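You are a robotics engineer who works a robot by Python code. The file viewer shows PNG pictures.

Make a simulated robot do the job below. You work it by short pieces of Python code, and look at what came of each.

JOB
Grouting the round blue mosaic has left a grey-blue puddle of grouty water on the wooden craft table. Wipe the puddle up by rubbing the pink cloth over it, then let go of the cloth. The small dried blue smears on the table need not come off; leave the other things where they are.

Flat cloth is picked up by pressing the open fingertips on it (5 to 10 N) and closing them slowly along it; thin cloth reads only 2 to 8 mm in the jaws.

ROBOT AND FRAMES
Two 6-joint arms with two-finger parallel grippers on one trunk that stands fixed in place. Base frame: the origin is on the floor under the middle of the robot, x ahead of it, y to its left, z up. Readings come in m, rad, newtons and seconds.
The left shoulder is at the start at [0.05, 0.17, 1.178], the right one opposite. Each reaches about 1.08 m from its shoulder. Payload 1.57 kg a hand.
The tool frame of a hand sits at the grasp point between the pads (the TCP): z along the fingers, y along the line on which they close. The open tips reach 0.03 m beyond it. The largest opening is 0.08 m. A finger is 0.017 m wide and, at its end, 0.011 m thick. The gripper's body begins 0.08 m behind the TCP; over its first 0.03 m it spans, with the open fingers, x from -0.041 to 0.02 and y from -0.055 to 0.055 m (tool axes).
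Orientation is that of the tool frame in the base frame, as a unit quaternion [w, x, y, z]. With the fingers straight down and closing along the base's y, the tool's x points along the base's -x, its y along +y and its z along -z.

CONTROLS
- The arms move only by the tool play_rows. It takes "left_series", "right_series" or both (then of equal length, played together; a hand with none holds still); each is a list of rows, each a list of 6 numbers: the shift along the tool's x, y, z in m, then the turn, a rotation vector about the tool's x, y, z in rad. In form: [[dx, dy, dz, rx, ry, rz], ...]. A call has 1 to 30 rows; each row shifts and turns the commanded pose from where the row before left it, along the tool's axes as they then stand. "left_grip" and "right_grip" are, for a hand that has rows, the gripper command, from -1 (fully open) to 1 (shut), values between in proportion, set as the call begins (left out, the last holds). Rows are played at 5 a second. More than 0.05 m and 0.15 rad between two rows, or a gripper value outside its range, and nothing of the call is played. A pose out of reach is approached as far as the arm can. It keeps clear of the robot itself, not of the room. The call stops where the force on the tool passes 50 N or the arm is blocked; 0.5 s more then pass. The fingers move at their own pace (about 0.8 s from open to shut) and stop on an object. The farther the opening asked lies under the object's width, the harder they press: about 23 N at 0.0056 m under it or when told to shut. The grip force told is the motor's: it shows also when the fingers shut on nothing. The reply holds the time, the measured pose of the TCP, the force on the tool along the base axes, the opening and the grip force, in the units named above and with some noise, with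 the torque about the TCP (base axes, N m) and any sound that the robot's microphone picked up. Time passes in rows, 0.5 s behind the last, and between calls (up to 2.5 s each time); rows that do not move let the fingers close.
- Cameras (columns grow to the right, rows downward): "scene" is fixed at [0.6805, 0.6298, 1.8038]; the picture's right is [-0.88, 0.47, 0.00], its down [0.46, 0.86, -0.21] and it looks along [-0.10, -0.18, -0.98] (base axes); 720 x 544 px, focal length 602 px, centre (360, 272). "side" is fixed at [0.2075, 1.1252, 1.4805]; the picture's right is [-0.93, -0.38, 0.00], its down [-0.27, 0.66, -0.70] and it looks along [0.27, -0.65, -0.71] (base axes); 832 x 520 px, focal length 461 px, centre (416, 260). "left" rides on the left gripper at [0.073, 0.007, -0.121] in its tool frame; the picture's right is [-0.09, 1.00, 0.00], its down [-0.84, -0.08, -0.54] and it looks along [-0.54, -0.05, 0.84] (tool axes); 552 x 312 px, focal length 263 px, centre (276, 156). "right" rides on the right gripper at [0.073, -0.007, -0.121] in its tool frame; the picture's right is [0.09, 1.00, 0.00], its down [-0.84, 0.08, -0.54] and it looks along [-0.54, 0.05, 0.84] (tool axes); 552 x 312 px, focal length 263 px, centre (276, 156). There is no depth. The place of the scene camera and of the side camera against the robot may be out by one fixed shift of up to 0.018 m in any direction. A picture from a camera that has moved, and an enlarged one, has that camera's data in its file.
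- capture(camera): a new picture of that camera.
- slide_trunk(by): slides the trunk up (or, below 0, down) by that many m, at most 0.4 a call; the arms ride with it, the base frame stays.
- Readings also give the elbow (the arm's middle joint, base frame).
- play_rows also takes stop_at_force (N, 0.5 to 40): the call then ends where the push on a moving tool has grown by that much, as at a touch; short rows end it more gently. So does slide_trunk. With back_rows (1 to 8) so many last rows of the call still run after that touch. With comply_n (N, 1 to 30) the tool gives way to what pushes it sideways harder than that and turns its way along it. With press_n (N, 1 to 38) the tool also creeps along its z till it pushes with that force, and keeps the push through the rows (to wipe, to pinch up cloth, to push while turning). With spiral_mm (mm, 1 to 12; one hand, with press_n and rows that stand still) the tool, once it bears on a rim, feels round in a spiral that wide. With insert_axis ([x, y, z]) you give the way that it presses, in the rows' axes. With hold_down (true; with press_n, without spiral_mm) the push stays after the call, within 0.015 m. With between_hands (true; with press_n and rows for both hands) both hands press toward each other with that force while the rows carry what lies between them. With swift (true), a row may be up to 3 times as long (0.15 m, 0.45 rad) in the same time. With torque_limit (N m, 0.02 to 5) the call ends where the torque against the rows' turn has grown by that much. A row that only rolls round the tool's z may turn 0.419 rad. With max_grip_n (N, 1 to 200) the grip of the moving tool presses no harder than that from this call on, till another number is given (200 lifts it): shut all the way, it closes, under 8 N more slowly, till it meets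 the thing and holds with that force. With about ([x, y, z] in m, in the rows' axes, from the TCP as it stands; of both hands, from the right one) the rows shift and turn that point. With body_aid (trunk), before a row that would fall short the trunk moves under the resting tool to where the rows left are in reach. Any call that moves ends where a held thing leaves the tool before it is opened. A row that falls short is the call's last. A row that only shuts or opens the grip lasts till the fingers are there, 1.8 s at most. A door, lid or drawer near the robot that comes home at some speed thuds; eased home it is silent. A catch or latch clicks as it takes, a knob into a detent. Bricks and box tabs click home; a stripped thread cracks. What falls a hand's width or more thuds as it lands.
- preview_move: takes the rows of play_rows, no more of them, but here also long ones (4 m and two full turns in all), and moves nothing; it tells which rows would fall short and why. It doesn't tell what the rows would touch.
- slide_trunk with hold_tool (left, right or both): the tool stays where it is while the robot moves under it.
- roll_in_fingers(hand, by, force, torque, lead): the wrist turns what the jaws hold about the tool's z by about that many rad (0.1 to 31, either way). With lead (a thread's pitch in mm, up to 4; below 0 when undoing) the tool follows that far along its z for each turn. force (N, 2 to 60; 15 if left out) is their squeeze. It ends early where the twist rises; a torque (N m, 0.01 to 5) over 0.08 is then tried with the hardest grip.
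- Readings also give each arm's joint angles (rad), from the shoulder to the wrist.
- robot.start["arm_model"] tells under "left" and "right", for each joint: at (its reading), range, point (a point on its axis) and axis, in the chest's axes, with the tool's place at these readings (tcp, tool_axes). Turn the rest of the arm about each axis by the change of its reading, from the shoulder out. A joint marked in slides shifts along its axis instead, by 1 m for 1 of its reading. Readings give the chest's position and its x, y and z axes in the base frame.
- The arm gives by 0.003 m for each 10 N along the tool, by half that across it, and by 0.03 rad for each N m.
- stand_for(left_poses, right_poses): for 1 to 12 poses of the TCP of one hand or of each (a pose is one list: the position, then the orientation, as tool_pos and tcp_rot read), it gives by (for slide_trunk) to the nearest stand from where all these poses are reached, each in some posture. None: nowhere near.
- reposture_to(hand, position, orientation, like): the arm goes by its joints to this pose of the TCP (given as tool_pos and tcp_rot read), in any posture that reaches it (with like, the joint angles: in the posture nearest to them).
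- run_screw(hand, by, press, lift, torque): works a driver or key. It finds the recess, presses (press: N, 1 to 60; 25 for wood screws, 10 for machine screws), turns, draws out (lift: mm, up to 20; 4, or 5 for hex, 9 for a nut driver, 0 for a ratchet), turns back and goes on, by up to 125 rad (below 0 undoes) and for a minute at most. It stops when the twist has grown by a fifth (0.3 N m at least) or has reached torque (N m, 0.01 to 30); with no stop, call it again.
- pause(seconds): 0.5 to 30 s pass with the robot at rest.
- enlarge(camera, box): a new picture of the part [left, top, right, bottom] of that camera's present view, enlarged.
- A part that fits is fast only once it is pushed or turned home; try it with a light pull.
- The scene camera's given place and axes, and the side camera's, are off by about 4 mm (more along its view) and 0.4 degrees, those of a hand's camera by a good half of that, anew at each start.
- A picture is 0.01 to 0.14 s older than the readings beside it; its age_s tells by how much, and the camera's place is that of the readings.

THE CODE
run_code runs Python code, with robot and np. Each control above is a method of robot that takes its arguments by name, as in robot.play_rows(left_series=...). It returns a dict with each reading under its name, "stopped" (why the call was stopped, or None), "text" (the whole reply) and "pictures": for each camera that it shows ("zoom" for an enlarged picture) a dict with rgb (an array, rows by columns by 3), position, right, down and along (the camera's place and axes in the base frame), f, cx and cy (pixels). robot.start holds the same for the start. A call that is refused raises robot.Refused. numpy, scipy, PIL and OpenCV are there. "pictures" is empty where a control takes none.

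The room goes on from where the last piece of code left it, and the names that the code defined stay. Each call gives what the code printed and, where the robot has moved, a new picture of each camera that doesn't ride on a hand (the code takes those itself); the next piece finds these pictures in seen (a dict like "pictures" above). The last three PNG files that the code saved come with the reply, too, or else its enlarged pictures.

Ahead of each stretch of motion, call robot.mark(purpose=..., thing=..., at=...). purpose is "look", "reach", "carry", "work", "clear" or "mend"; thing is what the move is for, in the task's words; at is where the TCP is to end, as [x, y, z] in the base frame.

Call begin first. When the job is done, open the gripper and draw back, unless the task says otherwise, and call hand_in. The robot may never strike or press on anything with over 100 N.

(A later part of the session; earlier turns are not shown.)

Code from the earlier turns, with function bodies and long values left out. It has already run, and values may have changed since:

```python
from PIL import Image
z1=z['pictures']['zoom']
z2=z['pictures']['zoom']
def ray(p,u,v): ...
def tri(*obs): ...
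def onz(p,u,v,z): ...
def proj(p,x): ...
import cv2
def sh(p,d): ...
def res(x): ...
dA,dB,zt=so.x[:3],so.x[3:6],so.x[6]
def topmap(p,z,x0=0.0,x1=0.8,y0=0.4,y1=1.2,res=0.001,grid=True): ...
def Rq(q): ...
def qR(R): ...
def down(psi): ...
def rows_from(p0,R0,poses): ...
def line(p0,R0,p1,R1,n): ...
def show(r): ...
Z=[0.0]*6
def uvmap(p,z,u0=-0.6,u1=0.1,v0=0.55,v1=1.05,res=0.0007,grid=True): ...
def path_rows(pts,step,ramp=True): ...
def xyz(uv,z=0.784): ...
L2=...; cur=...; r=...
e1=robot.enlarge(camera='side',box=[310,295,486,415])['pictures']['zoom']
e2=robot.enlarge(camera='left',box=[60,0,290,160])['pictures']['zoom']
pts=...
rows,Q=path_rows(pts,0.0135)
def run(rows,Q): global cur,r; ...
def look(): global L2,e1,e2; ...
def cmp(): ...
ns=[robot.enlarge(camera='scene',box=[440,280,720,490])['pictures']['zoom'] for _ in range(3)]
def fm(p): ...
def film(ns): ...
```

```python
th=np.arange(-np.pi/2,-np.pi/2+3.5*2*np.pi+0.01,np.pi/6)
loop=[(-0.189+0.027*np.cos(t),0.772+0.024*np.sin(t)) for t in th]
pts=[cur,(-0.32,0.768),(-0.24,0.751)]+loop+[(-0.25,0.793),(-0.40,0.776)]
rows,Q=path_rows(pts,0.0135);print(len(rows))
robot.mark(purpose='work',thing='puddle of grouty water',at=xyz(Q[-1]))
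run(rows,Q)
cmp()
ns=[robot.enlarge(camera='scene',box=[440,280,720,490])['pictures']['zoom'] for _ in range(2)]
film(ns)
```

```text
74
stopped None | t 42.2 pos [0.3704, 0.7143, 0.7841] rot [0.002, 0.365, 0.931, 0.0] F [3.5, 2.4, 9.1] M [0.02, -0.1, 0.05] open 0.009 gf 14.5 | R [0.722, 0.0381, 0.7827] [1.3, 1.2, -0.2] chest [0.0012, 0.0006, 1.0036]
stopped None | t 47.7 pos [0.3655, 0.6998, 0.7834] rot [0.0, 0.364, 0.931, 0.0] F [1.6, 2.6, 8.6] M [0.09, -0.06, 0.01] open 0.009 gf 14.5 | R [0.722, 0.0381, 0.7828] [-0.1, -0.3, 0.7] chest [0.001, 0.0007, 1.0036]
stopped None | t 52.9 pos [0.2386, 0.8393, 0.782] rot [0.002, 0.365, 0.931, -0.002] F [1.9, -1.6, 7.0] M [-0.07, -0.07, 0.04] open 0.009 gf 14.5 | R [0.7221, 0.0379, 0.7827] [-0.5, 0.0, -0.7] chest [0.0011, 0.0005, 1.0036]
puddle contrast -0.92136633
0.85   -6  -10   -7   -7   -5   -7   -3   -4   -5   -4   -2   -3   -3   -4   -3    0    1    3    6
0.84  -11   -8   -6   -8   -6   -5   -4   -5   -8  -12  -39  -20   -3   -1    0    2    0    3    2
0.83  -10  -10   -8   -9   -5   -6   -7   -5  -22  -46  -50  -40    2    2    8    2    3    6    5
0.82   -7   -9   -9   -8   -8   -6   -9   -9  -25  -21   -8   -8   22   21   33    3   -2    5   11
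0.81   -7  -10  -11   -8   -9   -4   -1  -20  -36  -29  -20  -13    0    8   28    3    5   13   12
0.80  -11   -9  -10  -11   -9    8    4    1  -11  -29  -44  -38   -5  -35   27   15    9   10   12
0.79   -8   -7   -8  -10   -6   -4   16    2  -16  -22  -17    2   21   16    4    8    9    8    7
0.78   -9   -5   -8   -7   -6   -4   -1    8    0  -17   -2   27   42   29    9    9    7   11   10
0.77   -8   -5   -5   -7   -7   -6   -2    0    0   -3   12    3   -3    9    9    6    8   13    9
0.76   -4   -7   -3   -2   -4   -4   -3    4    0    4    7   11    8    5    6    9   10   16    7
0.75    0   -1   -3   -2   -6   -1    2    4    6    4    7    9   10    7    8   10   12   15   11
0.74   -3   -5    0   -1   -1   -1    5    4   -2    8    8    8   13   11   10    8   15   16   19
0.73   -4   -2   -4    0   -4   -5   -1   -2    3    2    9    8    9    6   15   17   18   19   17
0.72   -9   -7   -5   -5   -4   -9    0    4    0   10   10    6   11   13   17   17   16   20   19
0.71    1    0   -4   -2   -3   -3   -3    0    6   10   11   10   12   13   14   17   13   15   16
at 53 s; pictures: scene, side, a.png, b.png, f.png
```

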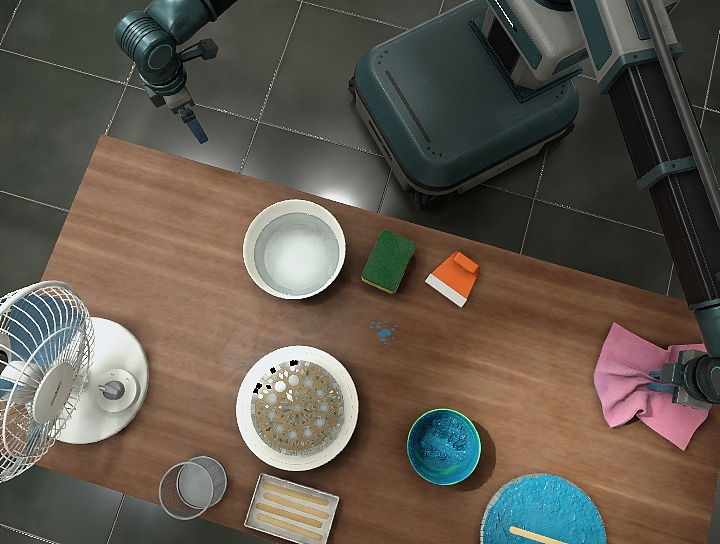

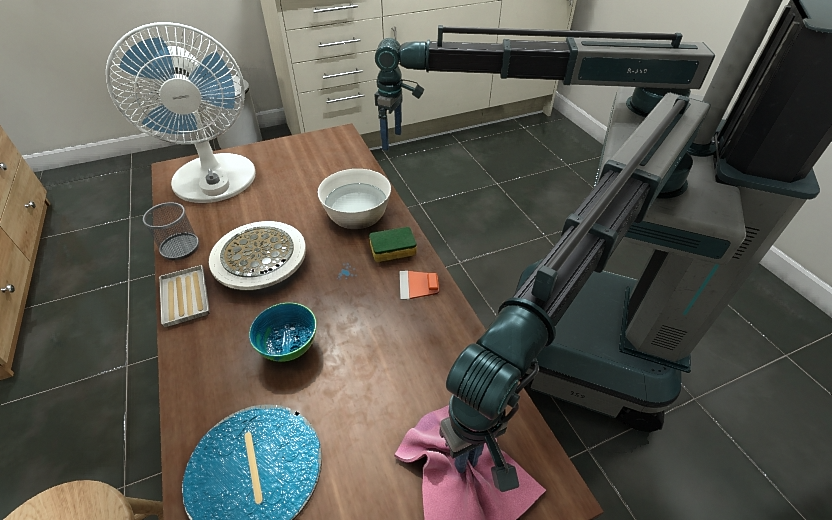

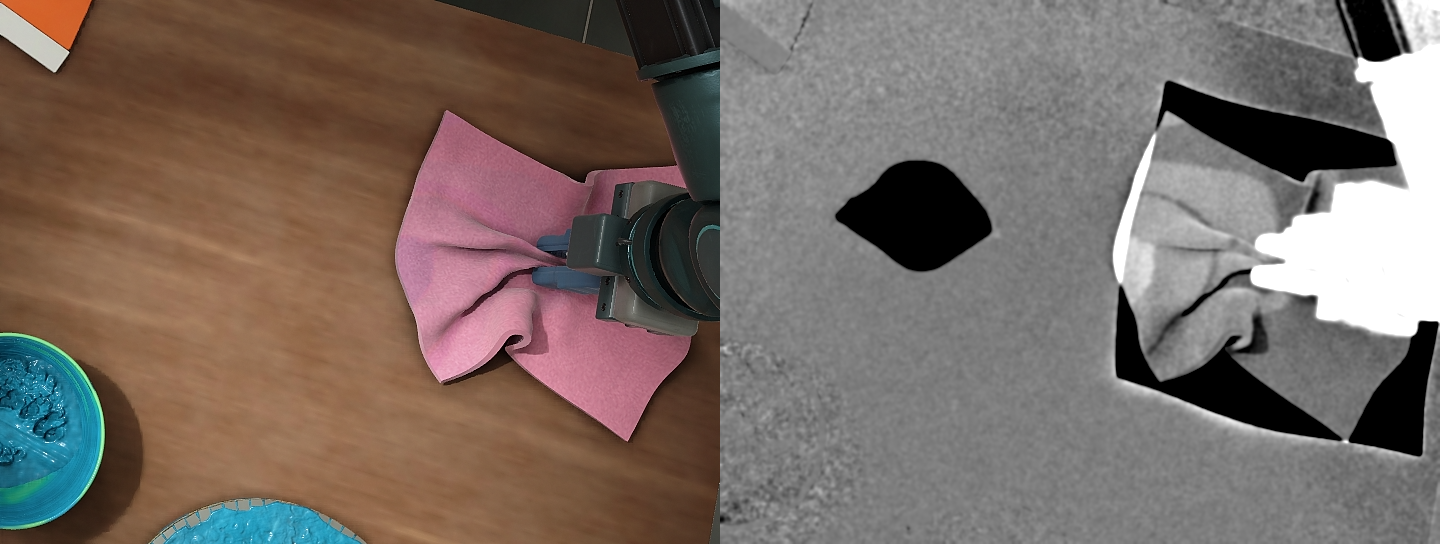

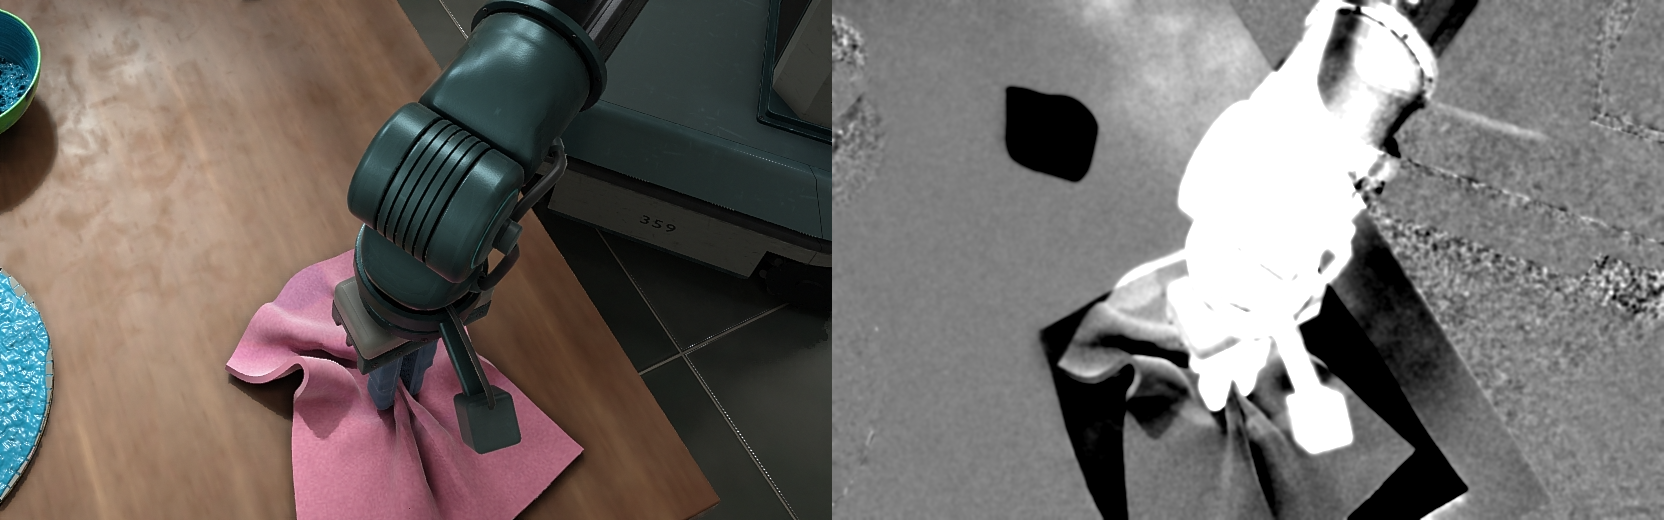

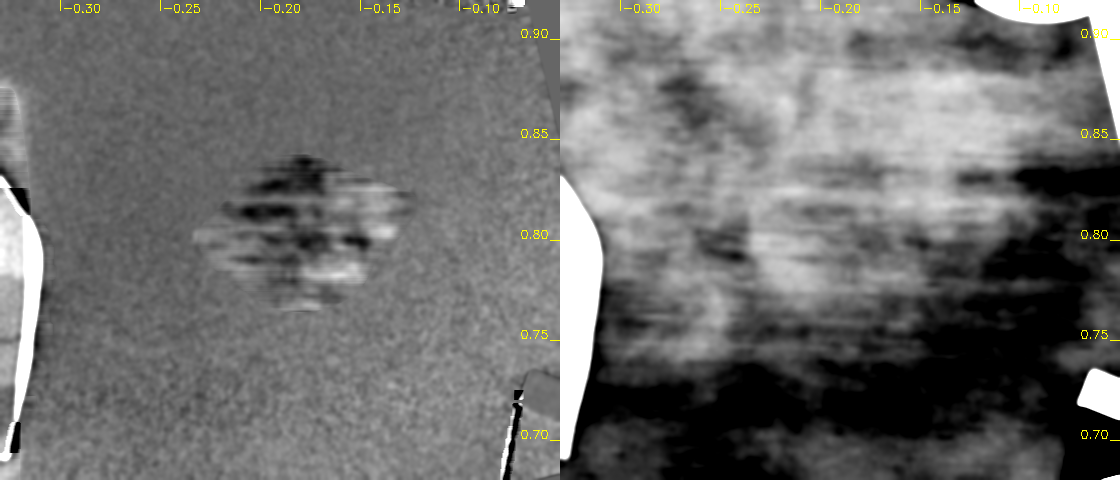

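```python
robot.mark(purpose='clear',thing='pink cloth',at=xyz(cur,0.93))
r=robot.play_rows(left_series=[Z],left_grip=-1);show(r)
if r['left_opening']>0.05:
    r=robot.slide_trunk(by=0.15);show(r);print([l for l in r['text'].split('\n') if 'sound' in l])
L2=robot.capture(camera='left')['pictures']['left'];Image.fromarray(L2['rgb']).resize((1104,624)).save('l.png')
cmp()
```

```text
stopped None | t 54.4 pos [0.2383, 0.8408, 0.7831] rot [0.003, 0.365, 0.931, -0.002] F [-0.5, -0.6, 7.9] M [0.03, -0.04, 0.02] open 0.0792 gf 0.0 | R [0.722, 0.0379, 0.7829] [0.6, -0.4, 0.0] chest [0.0009, 0.0005, 1.0036]
stopped None | t 56.7 pos [0.239, 0.8405, 0.9323] rot [0.003, 0.365, 0.931, -0.003] F [-0.1, 0.7, -0.5] M [0.04, -0.05, -0.04] open 0.0801 gf 0.0 | R [0.7227, 0.0365, 0.933] [-0.1, -0.7, 0.4] chest [0.0018, 0.0015, 1.1536]
[]
at 57 s; pictures: scene, side, l.png, a.png, b.png
```

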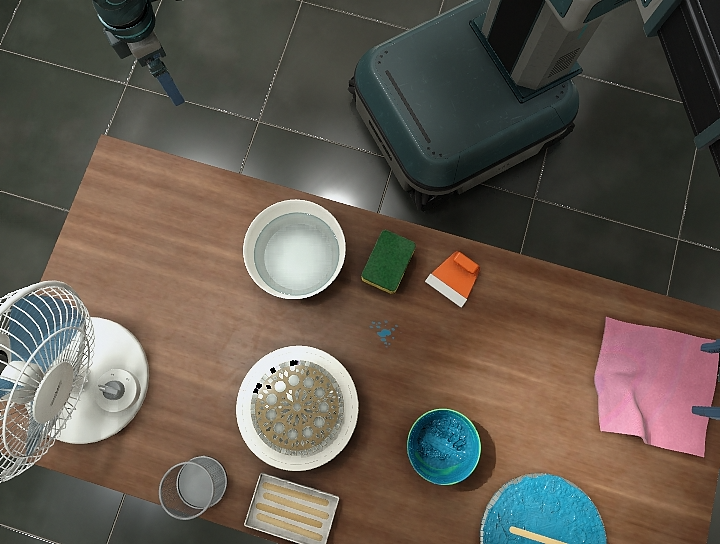

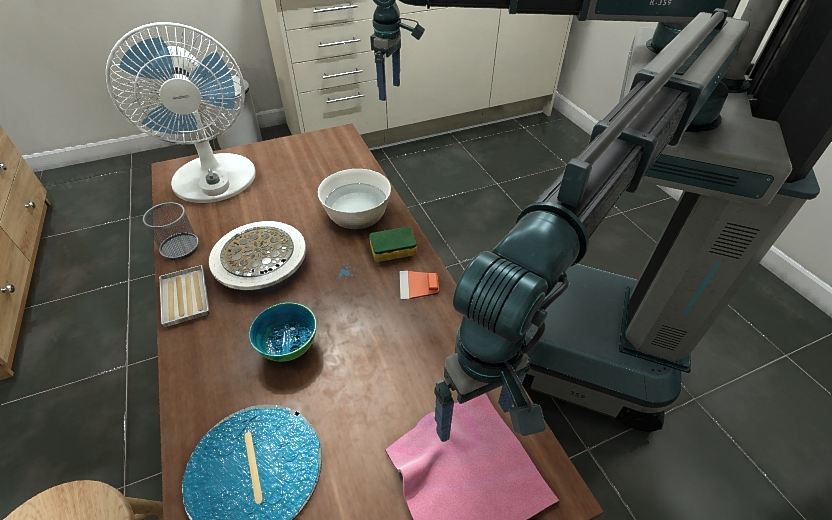

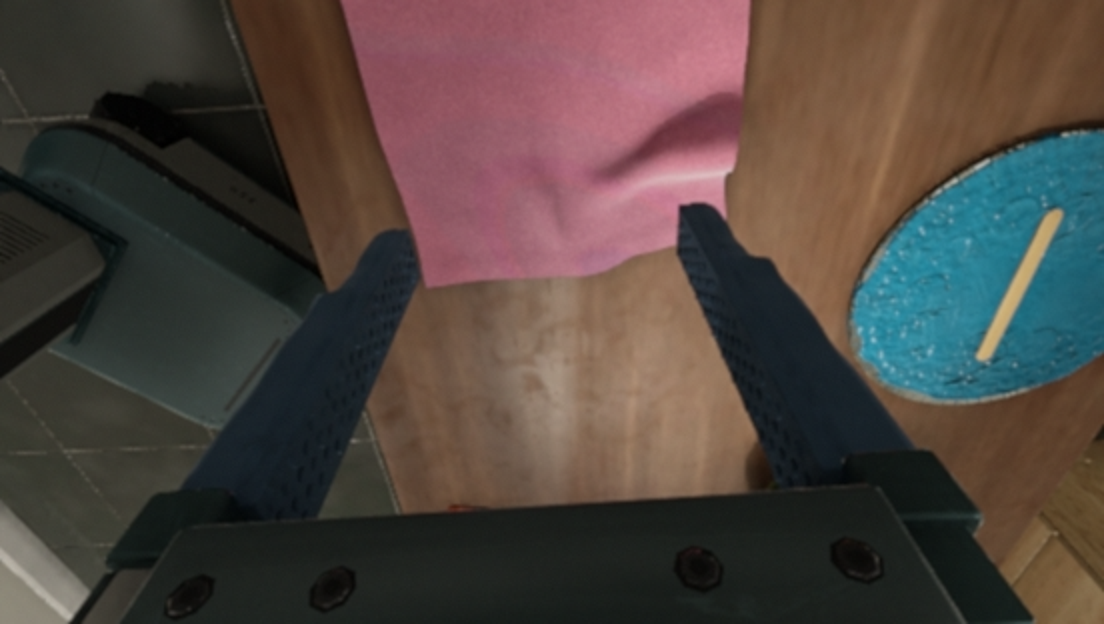

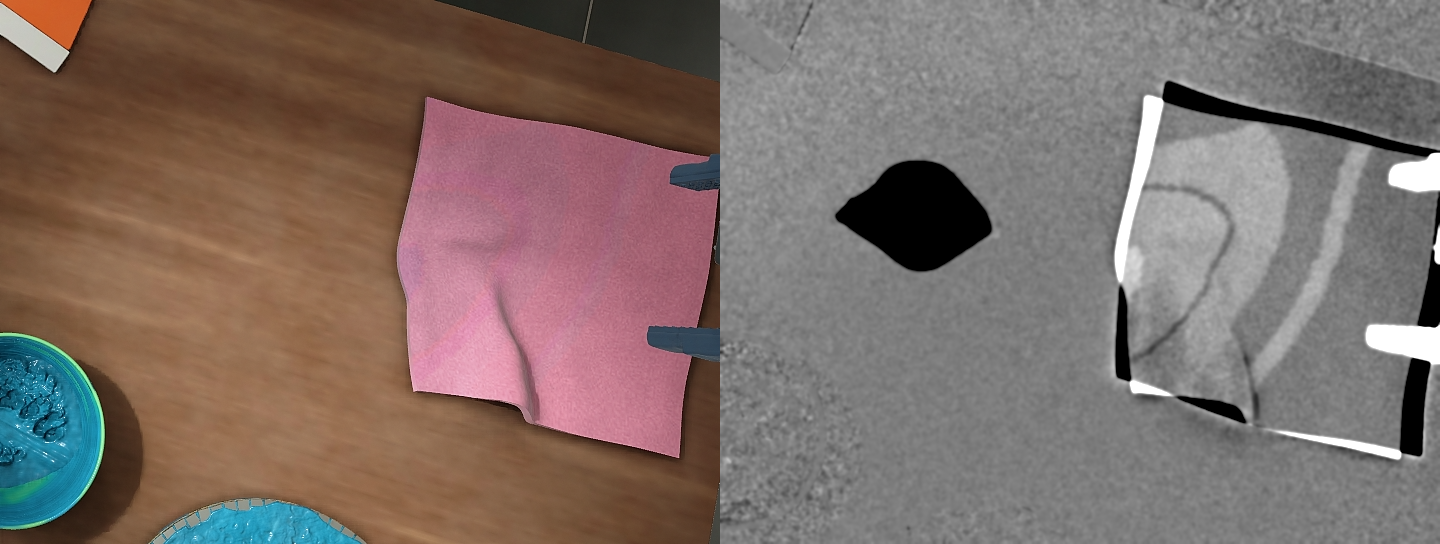

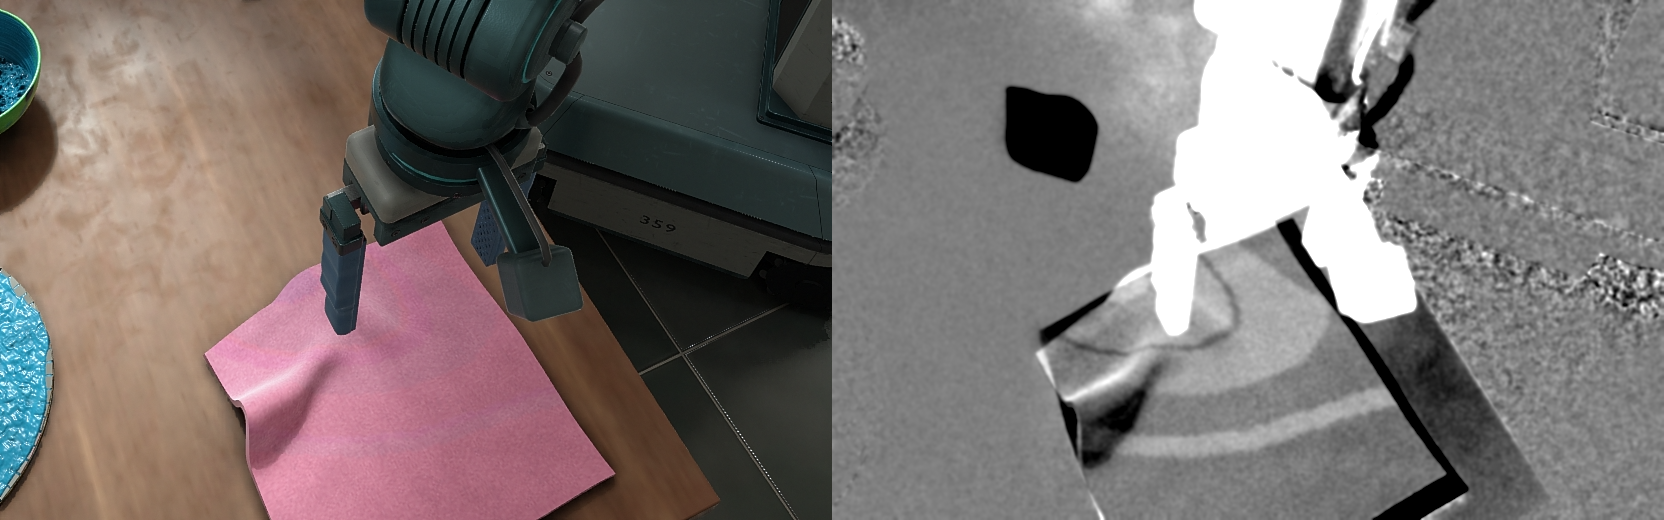

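Request:
hand_in()

```text
Handed in.
```

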